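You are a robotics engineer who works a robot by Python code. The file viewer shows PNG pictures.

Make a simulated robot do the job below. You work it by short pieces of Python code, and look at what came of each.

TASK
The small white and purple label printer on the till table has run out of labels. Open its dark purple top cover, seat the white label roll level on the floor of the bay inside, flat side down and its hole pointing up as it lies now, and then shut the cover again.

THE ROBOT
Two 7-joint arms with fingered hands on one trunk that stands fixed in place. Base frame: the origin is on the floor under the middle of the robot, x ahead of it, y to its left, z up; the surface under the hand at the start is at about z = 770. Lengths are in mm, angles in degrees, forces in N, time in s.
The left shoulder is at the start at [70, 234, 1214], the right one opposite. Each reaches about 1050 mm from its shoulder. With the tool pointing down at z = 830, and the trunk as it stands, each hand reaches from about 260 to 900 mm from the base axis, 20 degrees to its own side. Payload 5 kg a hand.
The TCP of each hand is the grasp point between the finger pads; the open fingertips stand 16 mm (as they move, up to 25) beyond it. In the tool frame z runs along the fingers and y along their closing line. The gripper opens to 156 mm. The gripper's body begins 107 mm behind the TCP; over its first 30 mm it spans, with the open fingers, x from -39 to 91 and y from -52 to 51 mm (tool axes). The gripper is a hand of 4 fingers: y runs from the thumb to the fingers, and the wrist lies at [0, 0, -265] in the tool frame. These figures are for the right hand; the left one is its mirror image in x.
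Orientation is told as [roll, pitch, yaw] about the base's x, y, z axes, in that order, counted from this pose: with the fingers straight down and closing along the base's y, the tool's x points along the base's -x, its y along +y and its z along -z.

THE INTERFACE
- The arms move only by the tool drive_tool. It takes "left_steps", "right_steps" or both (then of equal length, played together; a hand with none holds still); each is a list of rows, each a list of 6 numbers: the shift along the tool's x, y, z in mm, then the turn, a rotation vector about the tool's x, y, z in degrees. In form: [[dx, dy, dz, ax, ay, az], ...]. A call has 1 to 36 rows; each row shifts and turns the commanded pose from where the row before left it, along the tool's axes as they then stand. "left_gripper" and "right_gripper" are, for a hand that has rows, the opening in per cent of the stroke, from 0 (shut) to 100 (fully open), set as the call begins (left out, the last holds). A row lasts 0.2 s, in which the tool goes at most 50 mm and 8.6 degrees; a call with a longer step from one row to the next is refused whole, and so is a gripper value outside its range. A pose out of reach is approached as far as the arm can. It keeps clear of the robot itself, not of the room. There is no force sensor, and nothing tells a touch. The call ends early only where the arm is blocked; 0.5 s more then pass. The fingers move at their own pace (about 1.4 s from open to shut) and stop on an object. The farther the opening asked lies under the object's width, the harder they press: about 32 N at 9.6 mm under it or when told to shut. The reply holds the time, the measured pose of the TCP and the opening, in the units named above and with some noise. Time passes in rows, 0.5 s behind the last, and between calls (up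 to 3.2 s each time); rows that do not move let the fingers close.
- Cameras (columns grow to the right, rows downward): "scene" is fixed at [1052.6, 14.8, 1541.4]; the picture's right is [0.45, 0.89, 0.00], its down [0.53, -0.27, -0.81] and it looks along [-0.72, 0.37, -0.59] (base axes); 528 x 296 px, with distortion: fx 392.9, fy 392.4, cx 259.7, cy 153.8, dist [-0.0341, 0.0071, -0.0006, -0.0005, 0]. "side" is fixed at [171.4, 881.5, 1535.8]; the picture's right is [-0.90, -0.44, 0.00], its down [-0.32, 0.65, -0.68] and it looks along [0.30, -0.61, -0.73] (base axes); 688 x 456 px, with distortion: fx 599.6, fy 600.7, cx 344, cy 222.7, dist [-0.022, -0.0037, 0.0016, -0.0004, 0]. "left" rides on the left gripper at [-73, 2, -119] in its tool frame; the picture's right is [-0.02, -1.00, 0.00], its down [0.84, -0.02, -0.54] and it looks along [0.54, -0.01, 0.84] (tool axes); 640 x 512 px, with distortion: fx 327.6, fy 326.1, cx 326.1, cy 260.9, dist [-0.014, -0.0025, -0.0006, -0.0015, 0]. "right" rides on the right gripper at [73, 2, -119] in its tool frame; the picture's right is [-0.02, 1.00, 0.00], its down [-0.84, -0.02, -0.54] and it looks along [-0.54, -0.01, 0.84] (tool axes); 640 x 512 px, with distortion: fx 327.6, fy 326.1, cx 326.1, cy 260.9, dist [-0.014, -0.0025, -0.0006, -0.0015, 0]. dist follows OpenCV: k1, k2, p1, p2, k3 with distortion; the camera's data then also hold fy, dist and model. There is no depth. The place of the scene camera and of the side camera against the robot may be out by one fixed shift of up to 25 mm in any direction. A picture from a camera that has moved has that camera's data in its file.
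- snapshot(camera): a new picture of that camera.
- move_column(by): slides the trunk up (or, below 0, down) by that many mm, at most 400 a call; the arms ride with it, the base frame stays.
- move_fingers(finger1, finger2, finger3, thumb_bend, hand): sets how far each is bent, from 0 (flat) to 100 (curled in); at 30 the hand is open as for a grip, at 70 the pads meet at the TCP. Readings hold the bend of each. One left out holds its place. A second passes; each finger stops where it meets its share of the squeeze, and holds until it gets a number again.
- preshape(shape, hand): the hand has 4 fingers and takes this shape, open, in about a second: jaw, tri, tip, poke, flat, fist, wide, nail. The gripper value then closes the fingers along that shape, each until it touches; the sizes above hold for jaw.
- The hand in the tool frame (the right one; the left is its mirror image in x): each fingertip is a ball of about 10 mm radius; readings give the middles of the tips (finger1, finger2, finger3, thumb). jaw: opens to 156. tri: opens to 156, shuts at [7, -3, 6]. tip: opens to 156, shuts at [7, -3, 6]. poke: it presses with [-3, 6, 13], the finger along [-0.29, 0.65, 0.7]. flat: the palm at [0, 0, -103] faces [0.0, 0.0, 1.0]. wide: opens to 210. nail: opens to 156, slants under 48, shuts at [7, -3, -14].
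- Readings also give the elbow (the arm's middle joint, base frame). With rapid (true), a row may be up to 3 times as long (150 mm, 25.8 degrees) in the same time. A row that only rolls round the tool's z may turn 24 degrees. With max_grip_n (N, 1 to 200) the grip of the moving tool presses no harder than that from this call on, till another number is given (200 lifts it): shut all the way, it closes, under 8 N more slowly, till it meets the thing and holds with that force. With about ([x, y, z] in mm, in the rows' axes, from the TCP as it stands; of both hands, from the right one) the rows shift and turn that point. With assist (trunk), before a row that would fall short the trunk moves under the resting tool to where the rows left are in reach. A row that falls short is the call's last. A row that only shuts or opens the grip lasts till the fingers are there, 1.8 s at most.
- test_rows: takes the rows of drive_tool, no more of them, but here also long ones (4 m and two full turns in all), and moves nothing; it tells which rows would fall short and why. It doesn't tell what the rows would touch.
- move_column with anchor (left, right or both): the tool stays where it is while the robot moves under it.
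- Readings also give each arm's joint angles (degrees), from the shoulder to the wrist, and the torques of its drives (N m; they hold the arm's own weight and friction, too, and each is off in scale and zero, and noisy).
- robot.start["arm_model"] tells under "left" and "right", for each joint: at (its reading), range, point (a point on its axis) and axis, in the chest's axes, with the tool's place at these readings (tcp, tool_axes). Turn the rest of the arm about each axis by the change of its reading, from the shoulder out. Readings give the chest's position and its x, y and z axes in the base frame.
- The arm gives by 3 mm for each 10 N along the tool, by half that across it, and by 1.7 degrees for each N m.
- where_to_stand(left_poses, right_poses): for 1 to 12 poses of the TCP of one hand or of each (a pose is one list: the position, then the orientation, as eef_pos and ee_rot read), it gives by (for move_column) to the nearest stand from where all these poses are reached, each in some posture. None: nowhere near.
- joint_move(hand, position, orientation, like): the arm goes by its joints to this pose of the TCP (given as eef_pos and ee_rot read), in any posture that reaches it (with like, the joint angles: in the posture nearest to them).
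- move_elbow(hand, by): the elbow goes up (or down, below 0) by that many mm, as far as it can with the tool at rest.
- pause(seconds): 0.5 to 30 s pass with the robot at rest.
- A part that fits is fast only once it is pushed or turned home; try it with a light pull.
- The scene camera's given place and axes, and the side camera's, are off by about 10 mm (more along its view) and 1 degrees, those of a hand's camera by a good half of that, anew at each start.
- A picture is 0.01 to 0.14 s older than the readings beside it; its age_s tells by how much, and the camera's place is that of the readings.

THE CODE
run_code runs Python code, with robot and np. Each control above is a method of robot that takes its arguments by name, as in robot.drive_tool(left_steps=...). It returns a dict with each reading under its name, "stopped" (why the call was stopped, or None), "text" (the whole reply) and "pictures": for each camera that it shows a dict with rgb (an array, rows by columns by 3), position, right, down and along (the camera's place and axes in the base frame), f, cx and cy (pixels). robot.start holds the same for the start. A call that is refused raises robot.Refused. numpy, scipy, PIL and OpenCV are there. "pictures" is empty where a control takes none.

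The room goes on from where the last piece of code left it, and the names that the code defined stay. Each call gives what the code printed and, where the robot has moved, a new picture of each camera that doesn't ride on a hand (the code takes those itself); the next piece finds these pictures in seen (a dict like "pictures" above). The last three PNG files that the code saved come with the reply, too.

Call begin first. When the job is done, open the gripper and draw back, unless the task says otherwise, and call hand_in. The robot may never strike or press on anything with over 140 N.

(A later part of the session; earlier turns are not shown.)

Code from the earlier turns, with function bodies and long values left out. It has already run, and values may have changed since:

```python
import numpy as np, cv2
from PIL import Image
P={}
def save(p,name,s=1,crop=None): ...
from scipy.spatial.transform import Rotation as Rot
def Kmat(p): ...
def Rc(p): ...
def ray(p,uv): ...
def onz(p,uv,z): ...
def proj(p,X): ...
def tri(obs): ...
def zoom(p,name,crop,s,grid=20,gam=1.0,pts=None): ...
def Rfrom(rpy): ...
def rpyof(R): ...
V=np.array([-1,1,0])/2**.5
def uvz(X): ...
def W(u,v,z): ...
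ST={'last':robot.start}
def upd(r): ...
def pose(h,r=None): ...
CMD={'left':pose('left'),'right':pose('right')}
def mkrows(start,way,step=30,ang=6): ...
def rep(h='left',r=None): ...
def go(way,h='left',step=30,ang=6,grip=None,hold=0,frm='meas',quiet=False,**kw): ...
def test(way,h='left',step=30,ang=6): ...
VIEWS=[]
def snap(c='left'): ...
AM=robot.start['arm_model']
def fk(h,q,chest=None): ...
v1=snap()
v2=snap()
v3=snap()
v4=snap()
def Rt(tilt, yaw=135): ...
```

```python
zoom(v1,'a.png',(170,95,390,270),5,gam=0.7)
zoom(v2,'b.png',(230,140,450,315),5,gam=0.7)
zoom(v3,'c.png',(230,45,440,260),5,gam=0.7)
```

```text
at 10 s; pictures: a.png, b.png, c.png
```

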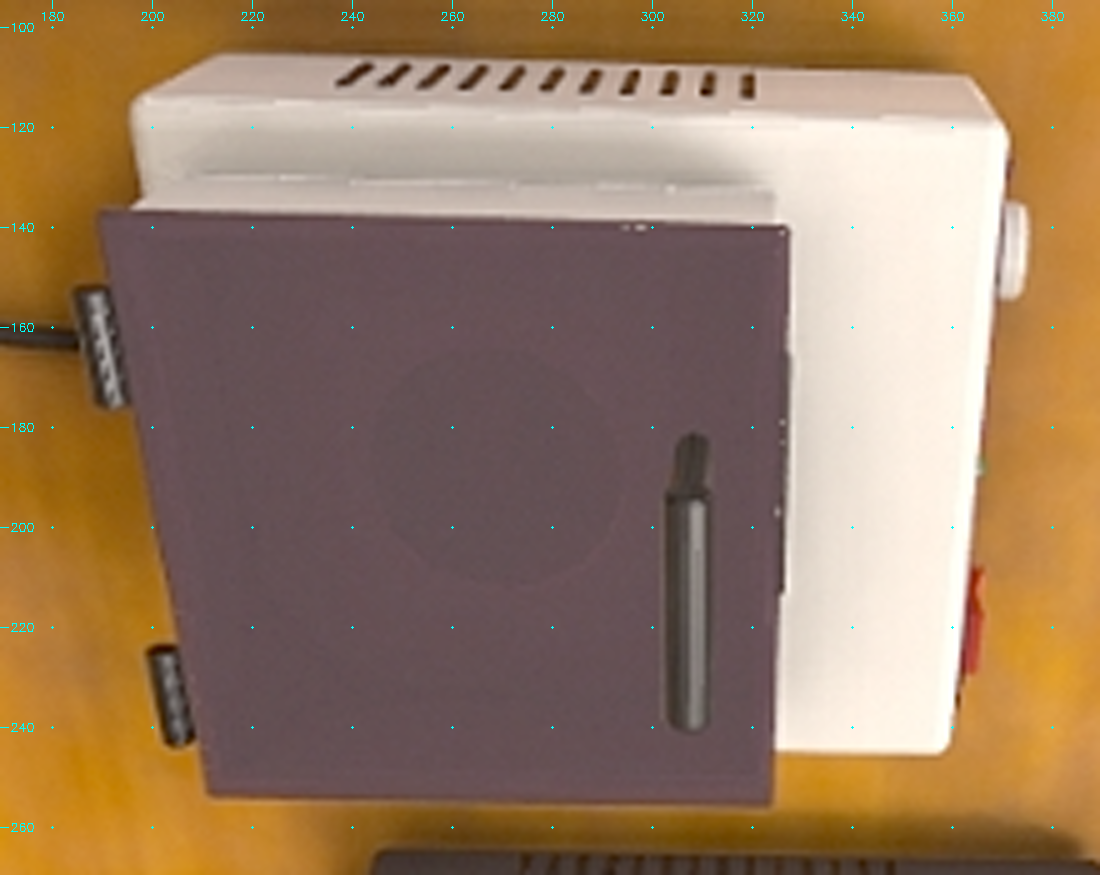

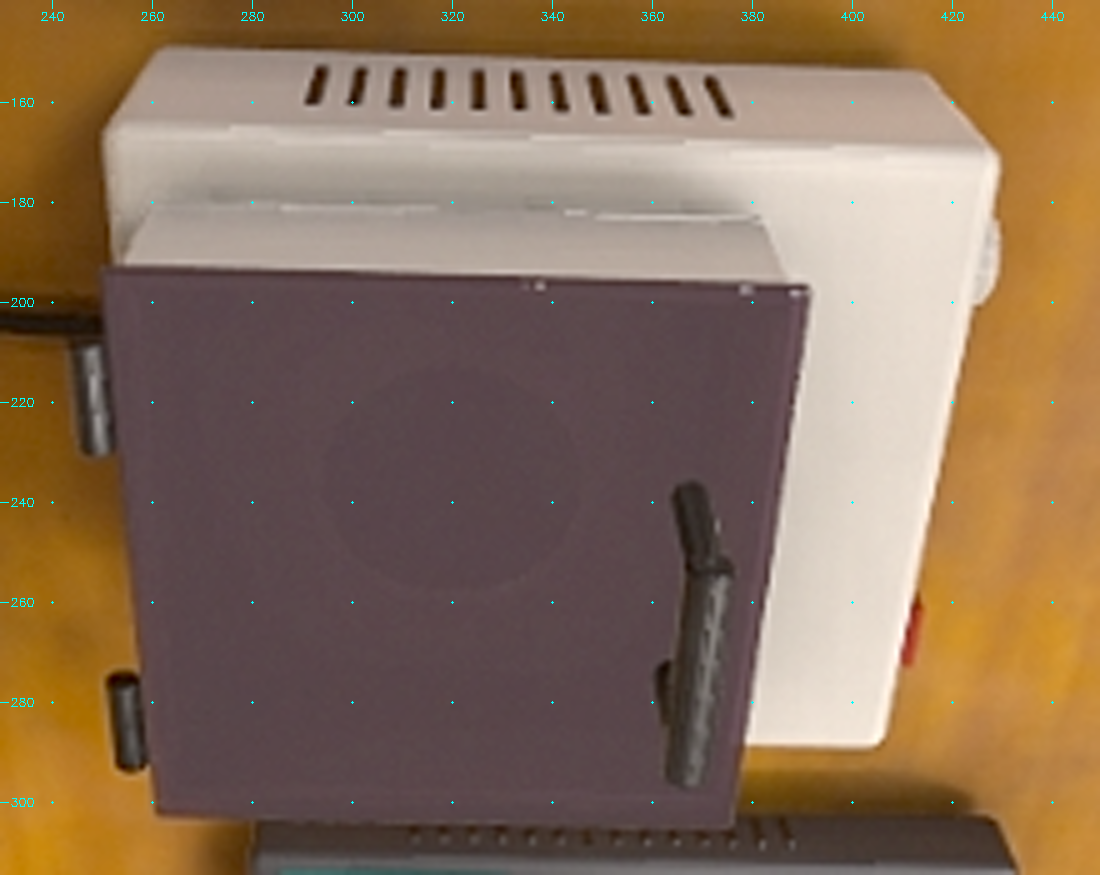

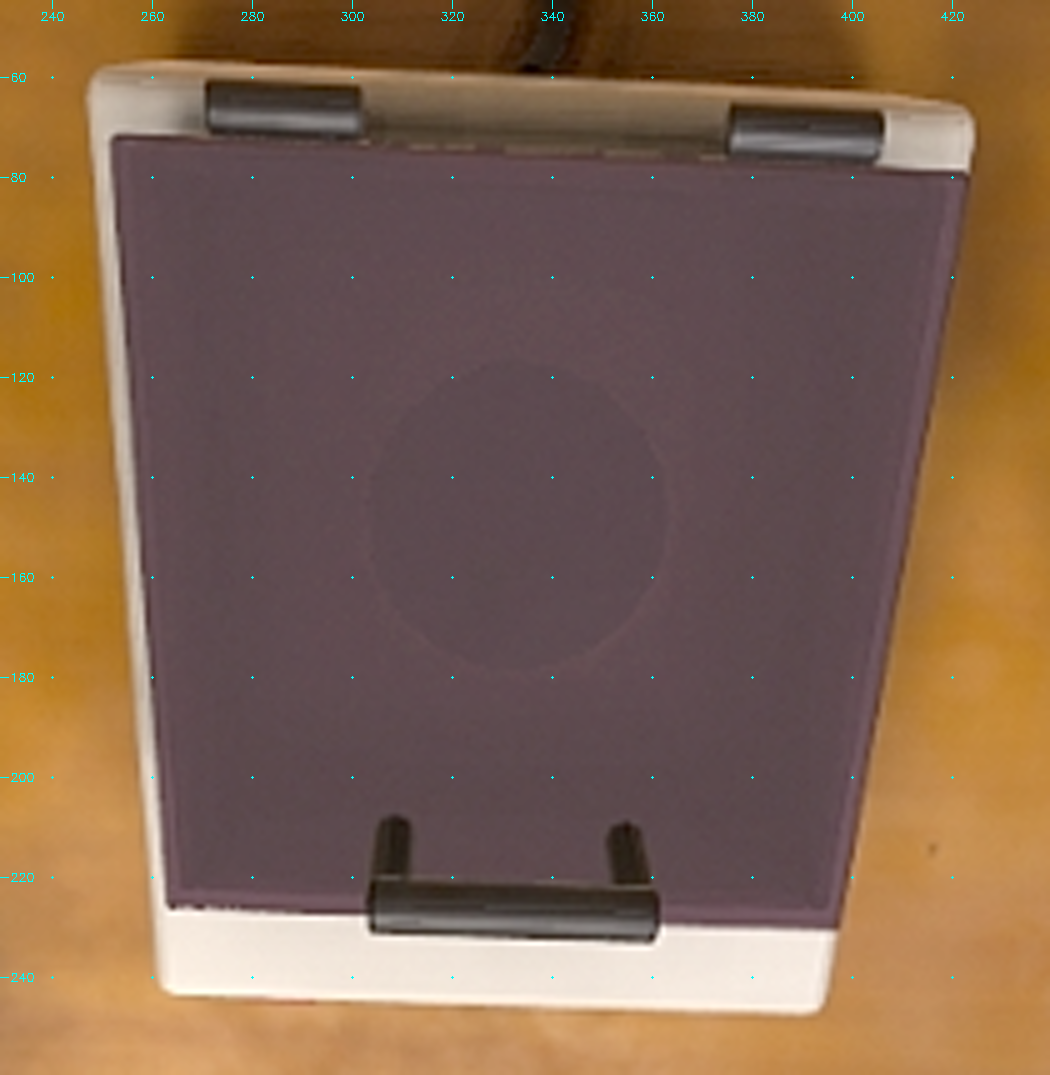

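```python
zoom(v4,'d.png',(230,115,470,305),5,gam=0.7)
zoom(v4,'e.png',(140,320,300,420),6,gam=0.7)
```

```text
at 10 s; pictures: d.png, e.png
```

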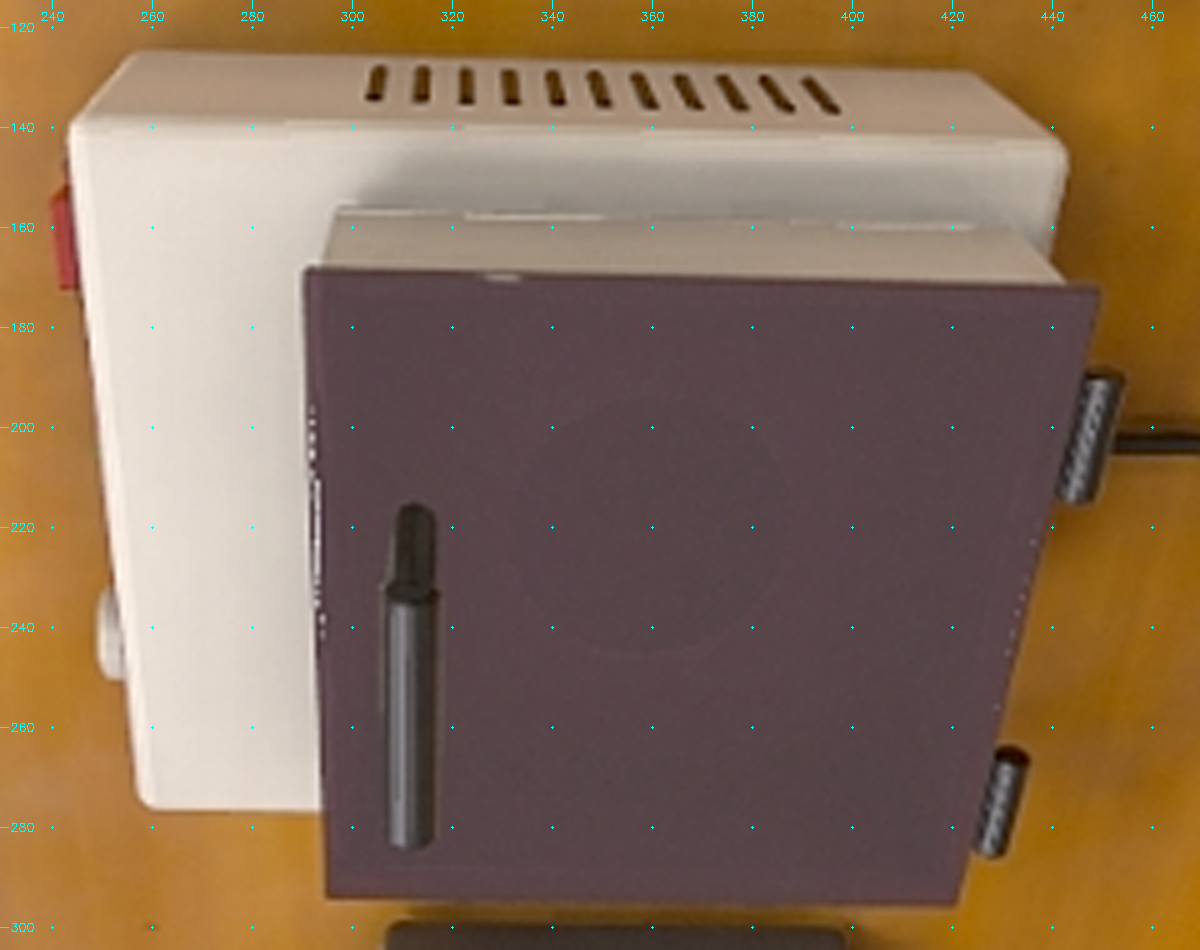

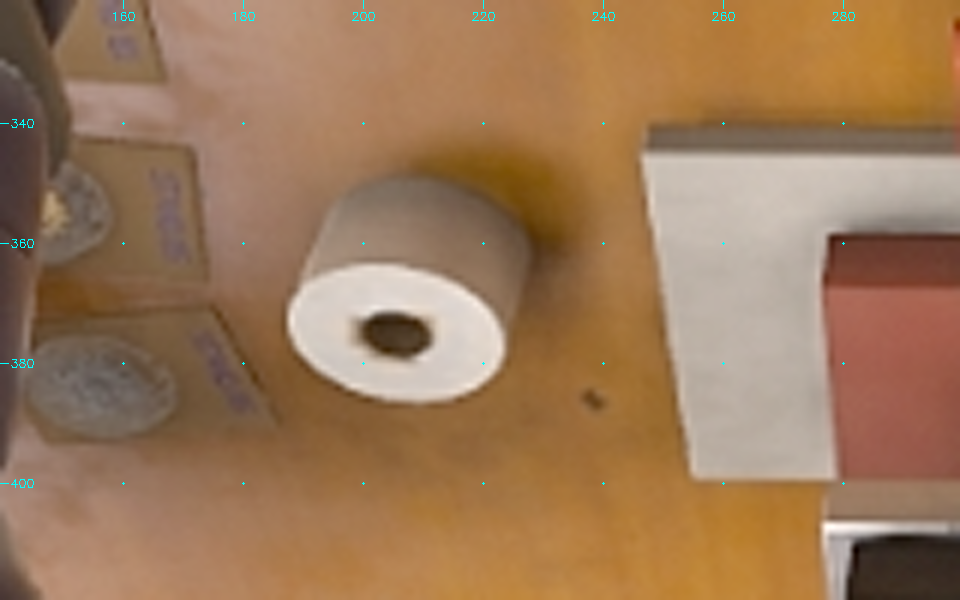

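```python
from scipy.optimize import least_squares
v0=P['left']
OBS={'A':[(v0,(256.5,18.5)),(v1,(189.3,136.5)),(v2,(250.3,193)),(v3,(423.5,79)),(v4,(421.3,295.5))],
'B':[(v0,(347.5,124)),(v1,(327.6,139.7)),(v2,(391.5,196.7)),(v3,(397,230)),(v4,(294.8,294))],
'C':[(v0,(269,200)),(v1,(324,255.5)),(v2,(376,305)),(v3,(262.6,226.4)),(v4,(290.3,168))],
'D':[(v0,(178,119)),(v1,(211,254)),(v2,(260.6,302.6)),(v3,(251.7,71.7)),(v4,(449.7,172))],
'h1':[(v0,(307.5,146)),(v1,(307.2,193.5)),(v2,(372,253)),(v3,(361.3,227.5)),(v4,(311.5,282))],
'h2':[(v0,(276.5,176.5)),(v1,(307.2,238.5)),(v2,(366.5,294.5)),(v3,(303.3,226)),(v4,(312,233))],
'g1':[(v0,(242,27.5)),(v1,(187.5,152.5)),(v2,(247,207.5)),(v3,(406,71.5)),(v4,(427.5,284.5))],
'g2':[(v0,(182,106)),(v1,(205,243)),(v2,(255.7,292.5)),(v3,(270.5,66)),(v4,(450.7,189.5))],
'roll':[(v0,(573.2,68.7)),(v4,(205.4,375))],
'sp1':[(v0,(387.5,99.7)),(v1,(357.3,70.3)),(v2,(410.5,115)),(v3,(416.2,214.5)),(v4,(260.3,300.3))],
'sp2':[(v0,(292.4,297.8)),(v1,(428.5,302.5)),(v2,(464.5,336)),(v3,(175.8,296.5))],
}
def corr(p,c,dv=None):
    q=dict(p);R=Rc(p);
    Rn=R@Rot.from_rotvec(np.radians(c[3:6])).as_matrix();pos=np.array(p['position'])+R@c[:3]
    if dv is not None:
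        Rn=Rot.from_rotvec(np.radians(dv[3:6])).as_matrix()@Rn;pos=pos+dv[:3]
    q['position']=pos;q['right'],q['down'],q['along']=Rn.T
    return q
def BA(OBS,c0=np.zeros(6)):
    names=list(OBS);vs=[]
    for o in OBS.values():
        for p,_ in o:
            if not any(p is v for v in vs):vs.append(p)
    idx={id(v):i for i,v in enumerate(vs)}
    X0=np.array([tri(OBS[n])[0] for n in names])
    def f(x):
        c=x[:6];dv=x[6:6+6*len(vs)].reshape(-1,6);X=x[6+6*len(vs):].reshape(-1,3)
        cv=[corr(v,c,dv[i]) for i,v in enumerate(vs)]
        r=[c[:3]/4,c[3:]/0.5,(dv[:,:3]/0.6).ravel(),(dv[:,3:]/0.15).ravel()]
        for n,x_ in zip(names,X):
            for p,uv in OBS[n]: r.append((proj(cv[idx[id(p)]],x_)[0]-uv)/0.5)
        return np.concatenate(r)
    s=least_squares(f,np.r_[c0,np.zeros(6*len(vs)),X0.ravel()],loss='soft_l1')
    c=s.x[:6];X=s.x[6+6*len(vs):].reshape(-1,3);dv=s.x[6:6+6*len(vs)].reshape(-1,6)
    cov=np.linalg.inv(s.jac.T@s.jac);sd=np.sqrt(np.diag(cov))
    print('cam',np.round(c,2).tolist(),'sd',np.round(sd[:6],2).tolist())
    for k,(n,x_) in enumerate(zip(names,X)):
        print(n,'uvz',uvz(x_),'sd',sd[6+6*len(vs)+3*k:][:3],'res',[round(float(np.linalg.norm(proj(corr(p,c,dv[idx[id(p)]]),x_)[0]-uv)),1) for p,uv in OBS[n]])
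    return c,dict(zip(names,X))
CAL,PT=BA(OBS)
```

```text
cam [0.25, -6.95, -2.69, 0.09, 0.75, 0.04] sd [1.28, 3.7, 5.07, 0.2, 0.27, 0.38]
A uvz [765.   54.8 887.5] sd [1.3 1.2 7. ] res [0.2, 0.3, 0.3, 0.4, 0.7]
B uvz [632.5  54.7 887.1] sd [0.8 0.8 7. ] res [0.3, 0.2, 0.4, 0.3, 0.0]
C uvz [632.3 187.8 887.2] sd [0.9 0.9 7.1] res [0.8, 0.4, 0.3, 0.6, 0.2]
D uvz [765.2 187.6 887.7] sd [1.2 1.4 7.1] res [0.1, 0.2, 0.2, 0.3, 0.2]
h1 uvz [651.1  96.6 921.8] sd [0.7 0.6 6.8] res [0.7, 0.1, 0.1, 1.0, 0.3]
h2 uvz [651.1 145.8 921.4] sd [0.6 0.6 6.8] res [0.0, 0.3, 0.2, 0.6, 0.1]
g1 uvz [769.5  69.8 887.8] sd [1.3 1.2 7. ] res [0.7, 0.3, 0.4, 1.0, 0.1]
g2 uvz [769.5 172.7 888.1] sd [1.2 1.4 7. ] res [0.1, 0.2, 0.2, 0.3, 0.1]
roll uvz [ 466.8 -199.8  794.1] sd [3.2 4.2 8.3] res [0.3, 0.4]
sp1 uvz [597.2   0.1 771.1] sd [1.4 1.4 8.3] res [0.2, 0.2, 0.4, 1.0, 32.2]
sp2 uvz [439.  358.9 766.9] sd [4.3 2.7 8.7] res [0.2, 0.2, 0.5, 0.1]
at 10 s; pictures: none, as the robot has not moved
```

```python
go([(W(650,121,1050),Rfrom([0,0,180])),(W(640,121,1050),Rfrom([0,0,225]))])
v5=snap();save(v5,'a.png',1.5)
r=upd(robot.preshape(shape='tip',hand='left'));print(r['text'])
v6=snap();save(v6,'b.png',1.5)
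r=go([pose('left')],grip=40,hold=5);print(r['left_fingertips'],r['left_bend'])
v7=snap();save(v7,'c.png',1.5)
```

```text
t 13.8 stop None | pos [ 368.2  539.4 1050.1] uvz [ 641.8  121.1 1050.1] rot [0.2, 0.2, -134.5] open 155.9 
   j [34.6, 135.2, -47.6, 114.4, -57.6, 73.4, 124.3] tq [3.63, 16.61, 13.11, -7.09, 1.62, -0.02, -0.07] elbow [-42.6, 501.4, 1418.3]
   err [1.2 1.3 0.1] [ 0.  -0.3  0.5]
time_s: 14.7
left_eef_pos: [368.3, 539.0, 1050.3]
left_ee_rot: [0.2, 0.0, -134.7]
left_opening: 155.9
left_shape: tip
left_bend: [30.0, 30.0, 30.0, 30.0]
left_fingertips: [[-21.6, 88.4, 6.0], [21.9, 88.3, 4.8], [21.4, -87.4, 5.3], [-22.2, -87.6, 6.3]]
left_joint angles: [34.6, 135.1, -47.6, 114.4, -57.6, 73.4, 124.2]
left_joint torques: [4.09, 15.91, 12.95, -6.94, 1.48, -0.08, -0.01]
left_elbow: [-42.6, 501.4, 1418.3]
right_eef_pos: [610.4, 22.0, 1108.5]
right_ee_rot: [0.0, 0.0, 0.0]
right_opening: 155.9
right_shape: jaw
right_bend: [30.0, 30.0, 30.0, 30.0]
right_fingertips: [[21.8, 87.6, 6.1], [-22.0, 86.6, 5.7], [-22.1, -86.8, 5.9], [22.6, -86.5, 5.9]]
right_joint angles: [91.3, 20.1, -70.5, 75.5, -93.9, 109.7, 144.9]
right_joint torques: [28.94, 0.47, 15.5, 0.42, 1.51, -0.01, 0.44]
right_elbow: [412.1, -325.0, 1230.6]
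trunk travel left (down, up): [-600.0, 340.0]
chest position: [0.2, -0.1, 1213.7]
chest axes: [[1.0, 0.0, -0.0001], [0.0, 1.0, -0.0001], [0.0001, 0.0001, 1.0]]
t 17.8 stop None | pos [ 368.3  539.1 1050.2] uvz [ 641.6  120.8 1050.2] rot [0.2, 0.0, -134.7] open 61.8 
   j [34.6, 135.1, -47.6, 114.4, -57.6, 73.4, 124.2] tq [3.99, 16.18, 12.94, -6.95, 1.5, -0.08, -0.03] elbow [-42.6, 501.4, 1418.3]
   err [ 0.   0.1 -0.1] [0. 0. 0.]
[[-21.6, 39.5, 6.6], [22.5, 40.0, 7.1], [21.5, -39.5, 7.4], [-22.5, -41.3, 6.5]] [54.0, 54.0, 54.0, 54.0]
at 18 s; pictures: scene, side, a.png, b.png, c.png
```

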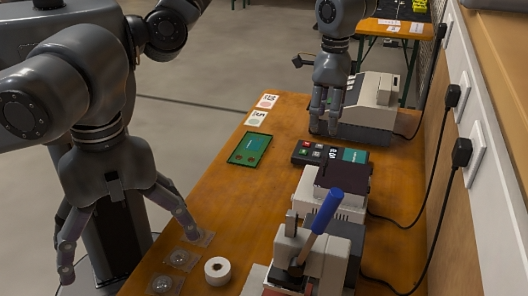

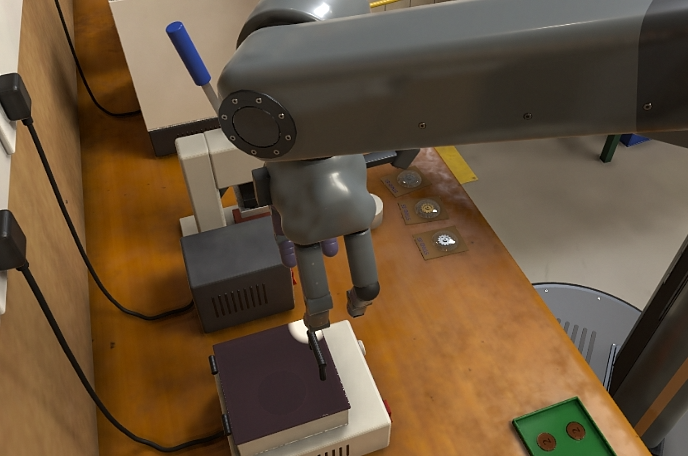

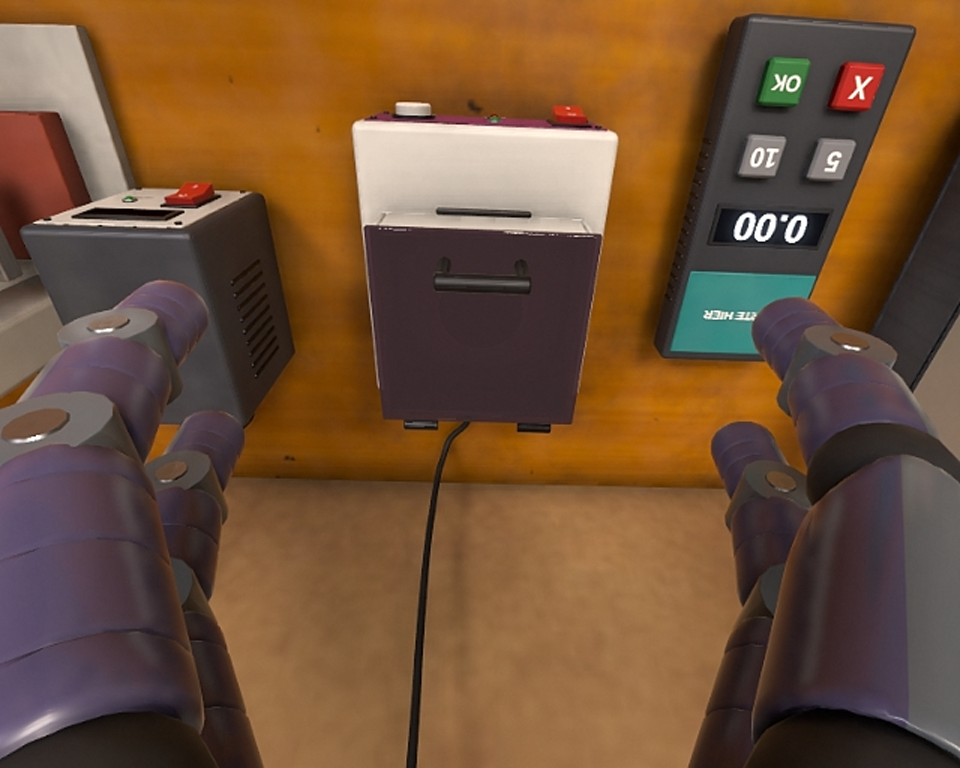

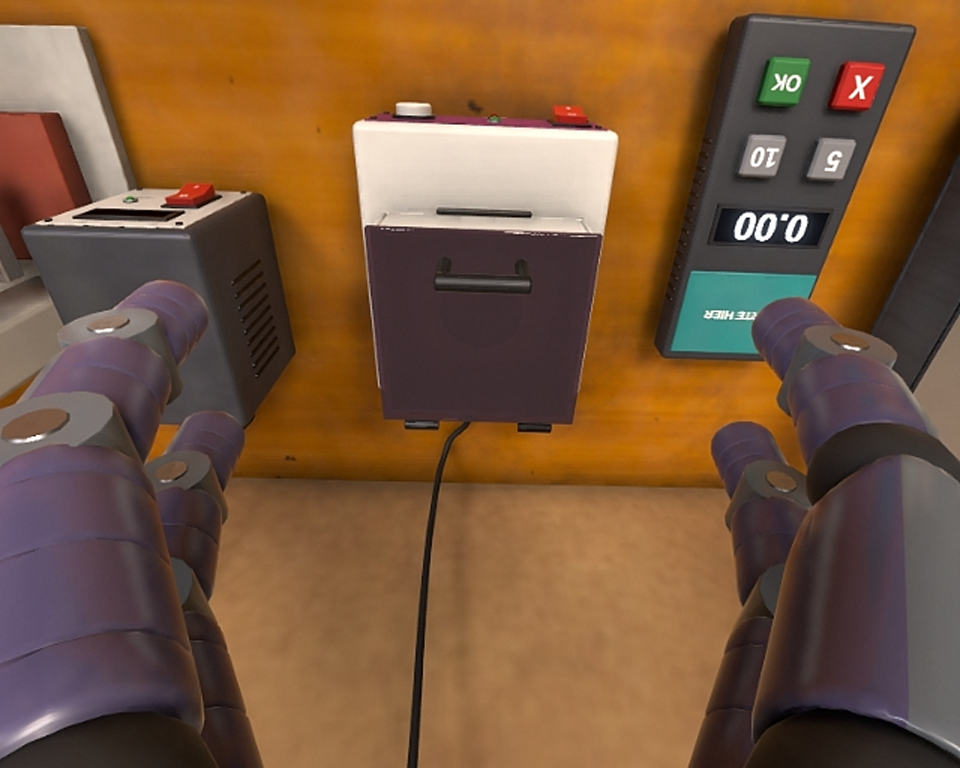

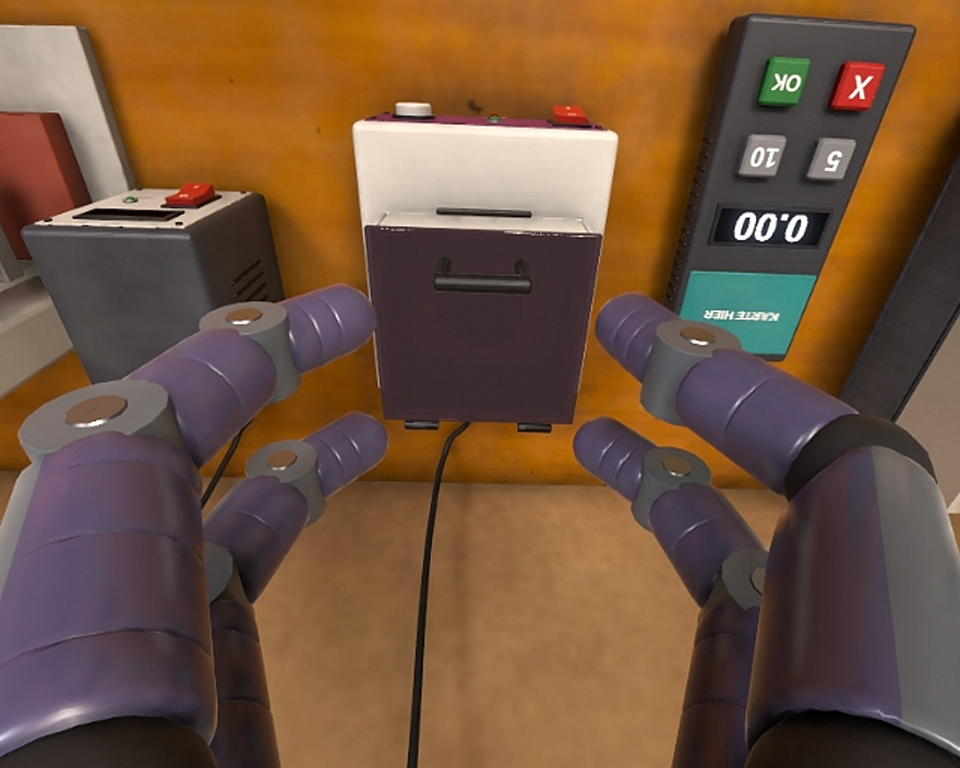

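```python
r=go([pose('left')],grip=0,hold=5,quiet=True);print(r['left_fingertips'],r['left_bend'],r['left_opening'])
v8=snap();v8['tips']=r['left_fingertips'];save(v8,'a.png',1.5)
r=upd(robot.preshape(shape='jaw',hand='left'))
r=upd(robot.move_fingers(finger1=15,finger2=58,finger3=58,thumb_bend=15,hand='left'));print(r['left_fingertips'],r['left_bend'],r['left_opening'])
r=upd(robot.pause(seconds=0.5));print(r['left_fingertips'],r['left_bend'],r['left_opening'])
v9=snap();v9['tips']=r['left_fingertips'];save(v9,'b.png',1.5)
```

```text
[[-21.6, 5.2, 5.5], [21.5, 6.5, 6.4], [21.9, -5.5, 5.5], [-22.5, -6.9, 4.6]] [72.0, 71.0, 71.0, 71.0] 0.2
[[-22.5, 105.9, -2.2], [22.1, 44.1, 10.1], [21.8, -43.6, 9.6], [-21.6, -105.7, -3.4]] [15.0, 52.0, 52.0, 31.0] 196.5
[[-22.5, 105.9, -2.2], [22.2, 35.1, 6.9], [21.9, -35.5, 6.9], [-22.6, -107.3, -4.5]] [15.0, 57.0, 57.0, 31.0] 198.4
at 24 s; pictures: scene, side, a.png, b.png
```

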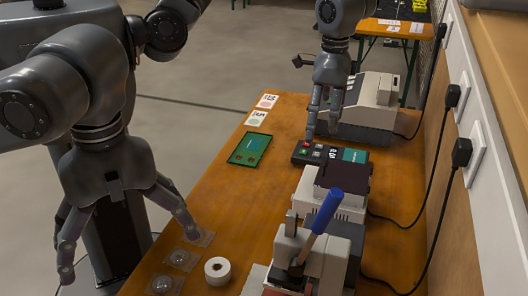

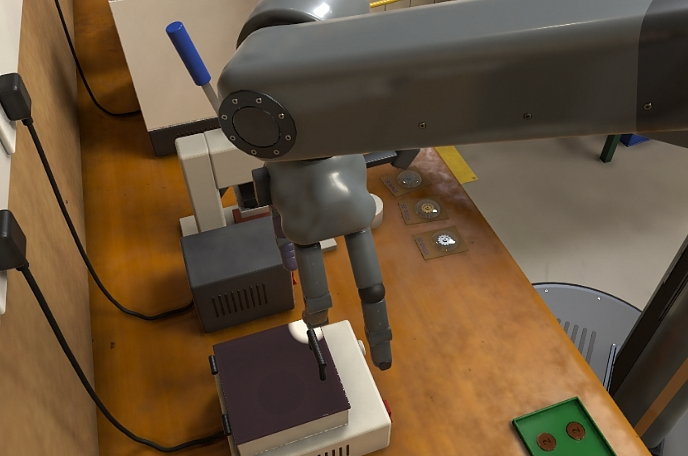

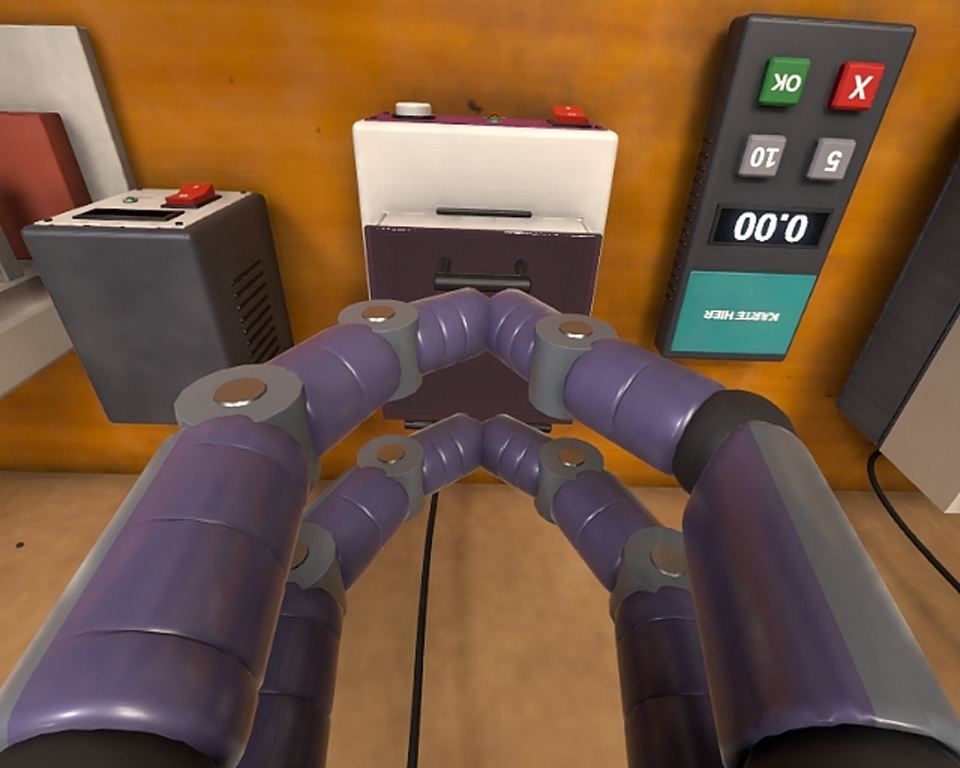

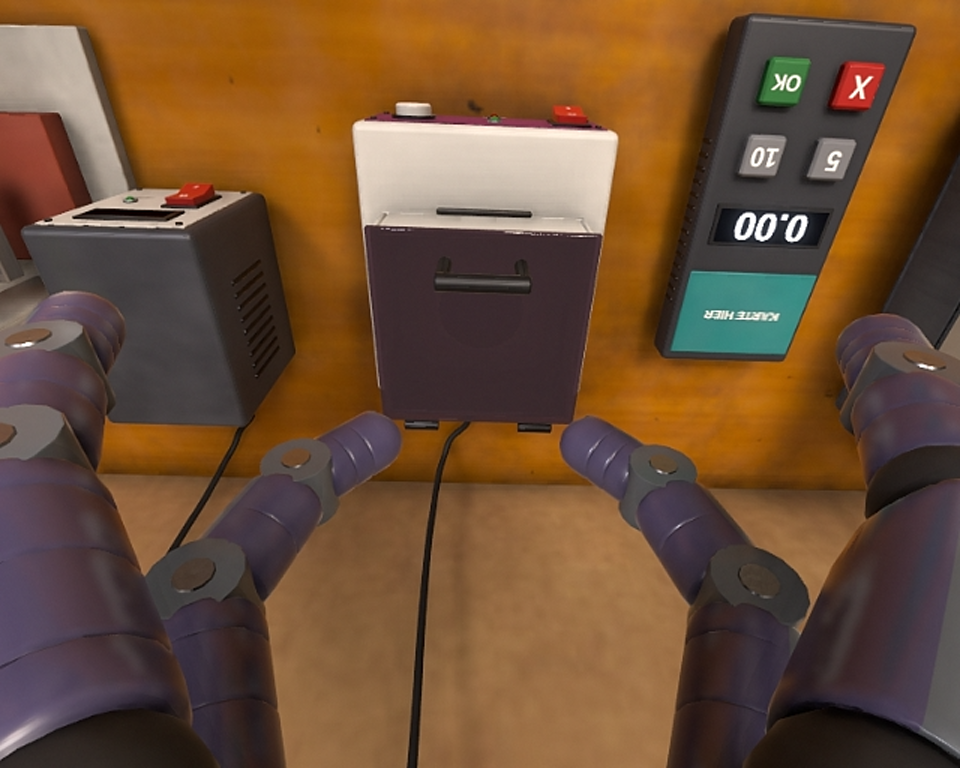

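```python
v6['tips']=[[-21.6, 88.4, 6.0], [21.9, 88.3, 4.8], [21.4, -87.4, 5.3], [-22.2, -87.6, 6.3]]
v7['tips']=[[-21.6, 39.5, 6.6], [22.5, 40.0, 7.1], [21.5, -39.5, 7.4], [-22.5, -41.3, 6.5]]
def ball(p,c,rad=10,n=40):
    o=np.array(p['position']);d=c-o;D=np.linalg.norm(d);d/=D
    a=np.cross(d,[0.3,0.1,1]);a/=np.linalg.norm(a);b=np.cross(d,a)
    t=np.linspace(0,2*np.pi,n,endpoint=False)
    return c-d*rad**2/D+rad*np.sqrt(1-rad**2/D**2)*(np.outer(np.cos(t),a)+np.outer(np.sin(t),b))
def over(p,name,crop,s,sets,gam=0.7,grid=20):
    zoom(p,name,crop,s,grid=grid,gam=gam);im=np.array(Image.open(name))
    for q,pts,col in sets:
        for u,v in proj(q,pts):
            cv2.circle(im,(int((u-crop[0]+.5)*s),int((v-crop[1]+.5)*s)),1,col,-1)
    Image.fromarray(im).save(name)
def tipsW(p): t,R=p['tool'];return np.array(p['tips'])@R.T+t
def tipsets(p,cs):
    return [(corr(p,c),np.vstack([ball(corr(p,c),x) for x in tipsW(p)]),col) for c,col in cs]
cs=[(np.zeros(6),(255,0,0)),(CAL,(0,255,0))]
over(v7,'a.png',(190,170,460,330),5,tipsets(v7,cs))
over(v9,'b.png',(200,250,440,340),5,tipsets(v9,cs))
over(v6,'c.png',(60,170,580,330),2.8,tipsets(v6,cs))
```

```text
at 24 s; pictures: a.png, b.png, c.png
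```

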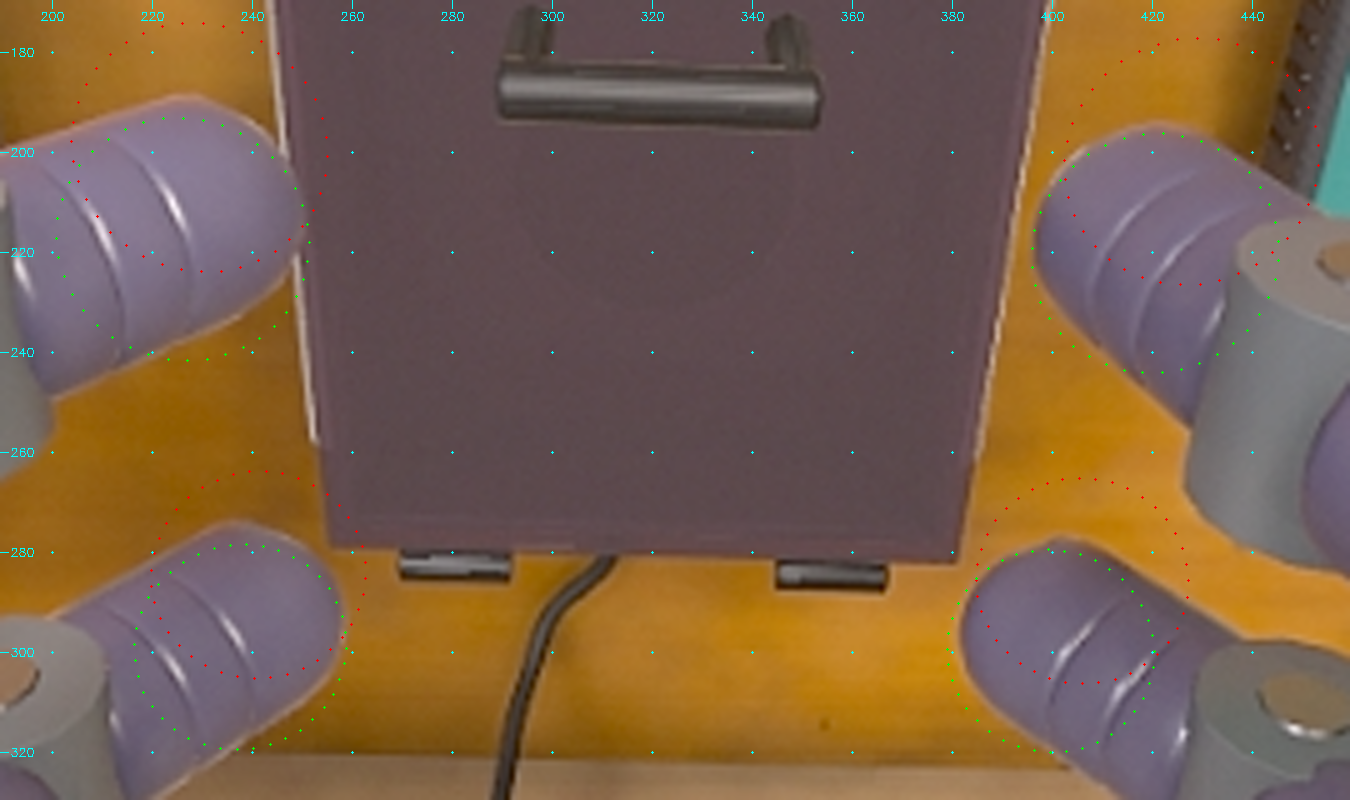

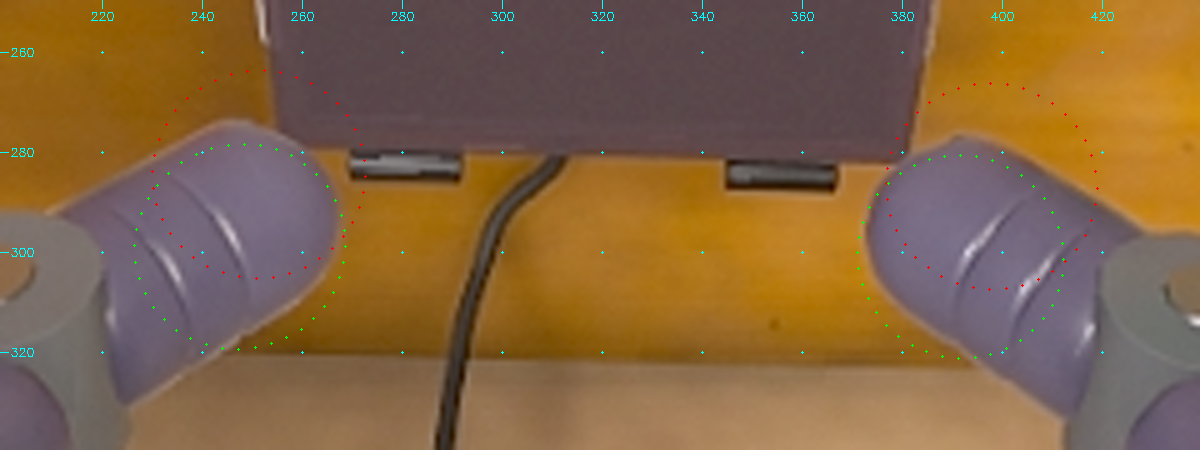

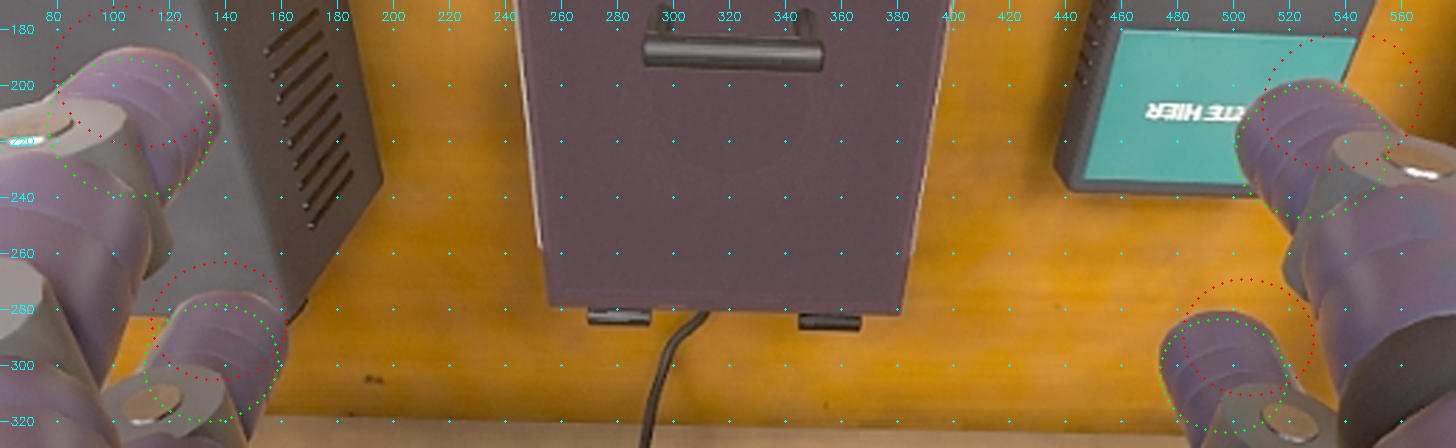

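```python
Y=225
test([(W(660,121,1000),Rt(30,Y))])
go([(W(660,121,1000),Rt(28,Y))])
v10=snap();save(v10,'a.png',1.5)
go([(W(650,121,1000),Rt(0,Y)),(W(640,121,1000),Rt(-18,Y))])
v11=snap();save(v11,'b.png',1.5)
```

```text
6 every row is in reach
left fingertips at the last pose, as now bent (base frame): [[440.0, 461.0, 991.0], [421.0, 542.0, 1005.0], [371.0, 592.0, 1005.0], [289.0, 612.0, 992.0]]
t 25.2 stop None | pos [381.6 551.  998.9] uvz [659.4 119.8 998.9] rot [0.1, 28.0, -134.8] open 200.2 
   j [49.4, 137.9, -59.7, 133.1, -92.2, 52.7, 146.3] tq [0.56, 12.18, 12.65, -5.33, 0.95, -0.45, -0.02] elbow [-103.2, 488.8, 1386.4]
   err [ 0.5 -1.3 -1.1] [-0.1 -0.1  0.2]
t 27.4 stop None | pos [ 365.3  537.1 1001.8] uvz [ 638.1  121.5 1001.8] rot [-0.1, -17.9, -135.3] open 200.2 
   j [37.4, 116.0, -50.8, 101.1, -61.4, 91.4, 124.1] tq [7.05, 18.74, 14.92, -4.1, 1.71, 0.26, 0.04] elbow [5.3, 560.2, 1330.3]
   err [-1.7 -1.   1.8] [ 0.1 -0.  -0.3]
at 27 s; pictures: scene, side, a.png, b.png
```

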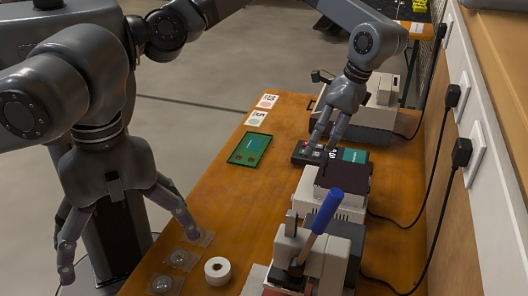

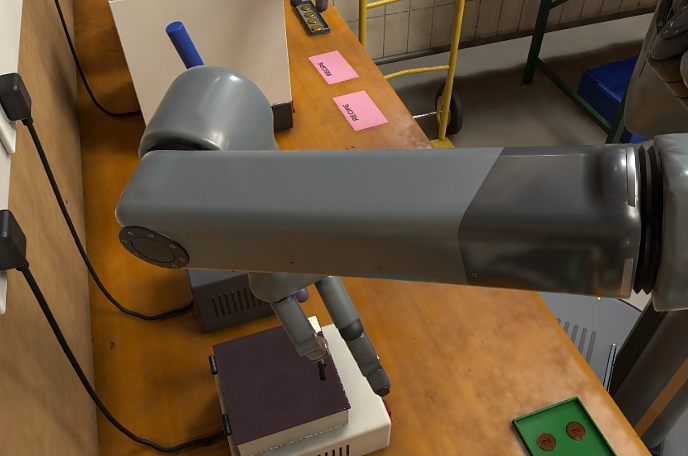

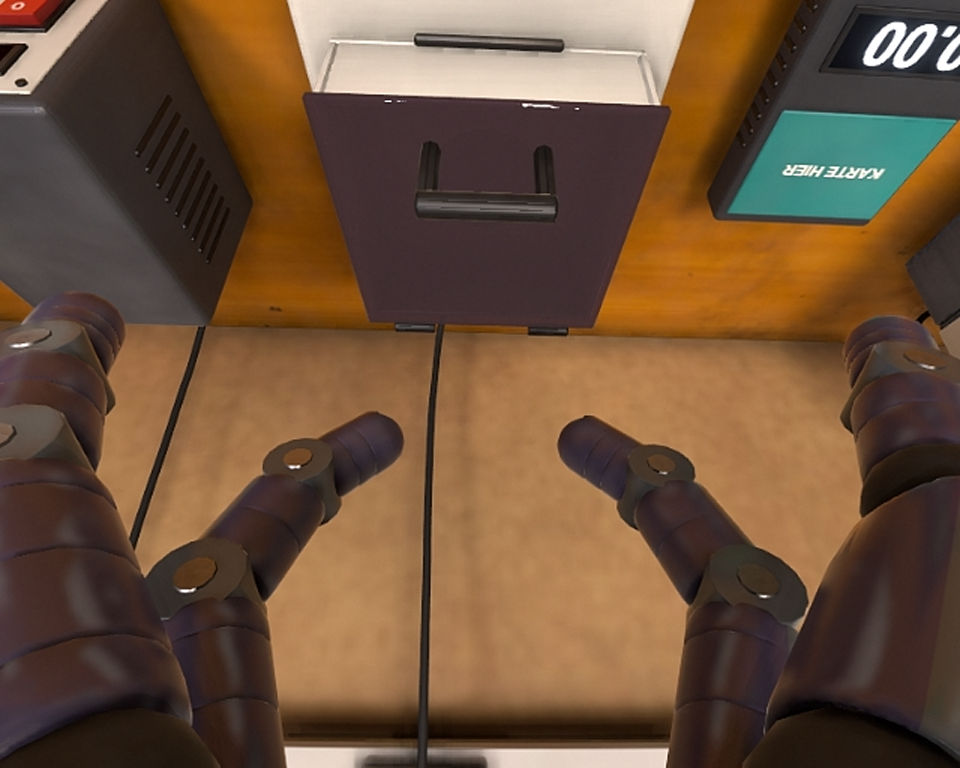

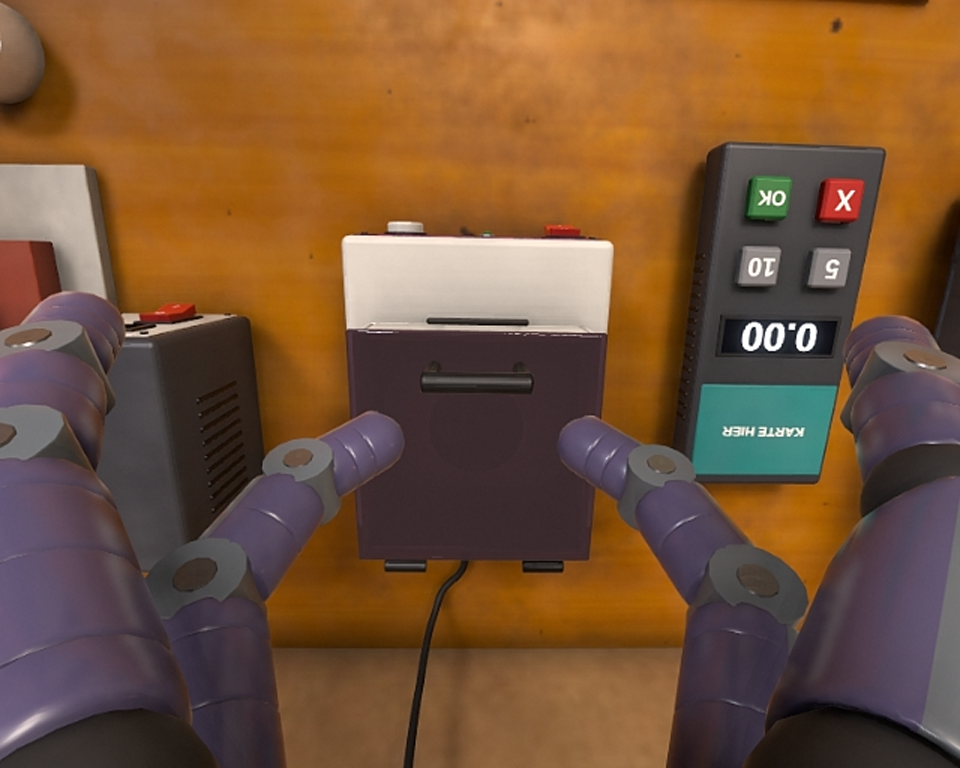

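```python
zoom(v10,'a.png',(190,10,460,235),4.5,gam=0.7)
zoom(v11,'b.png',(215,200,420,395),5,gam=0.7)
zoom(v9,'c.png',(230,125,420,295),5,gam=0.7)
```

```text
at 27 s; pictures: a.png, b.png, c.png
```

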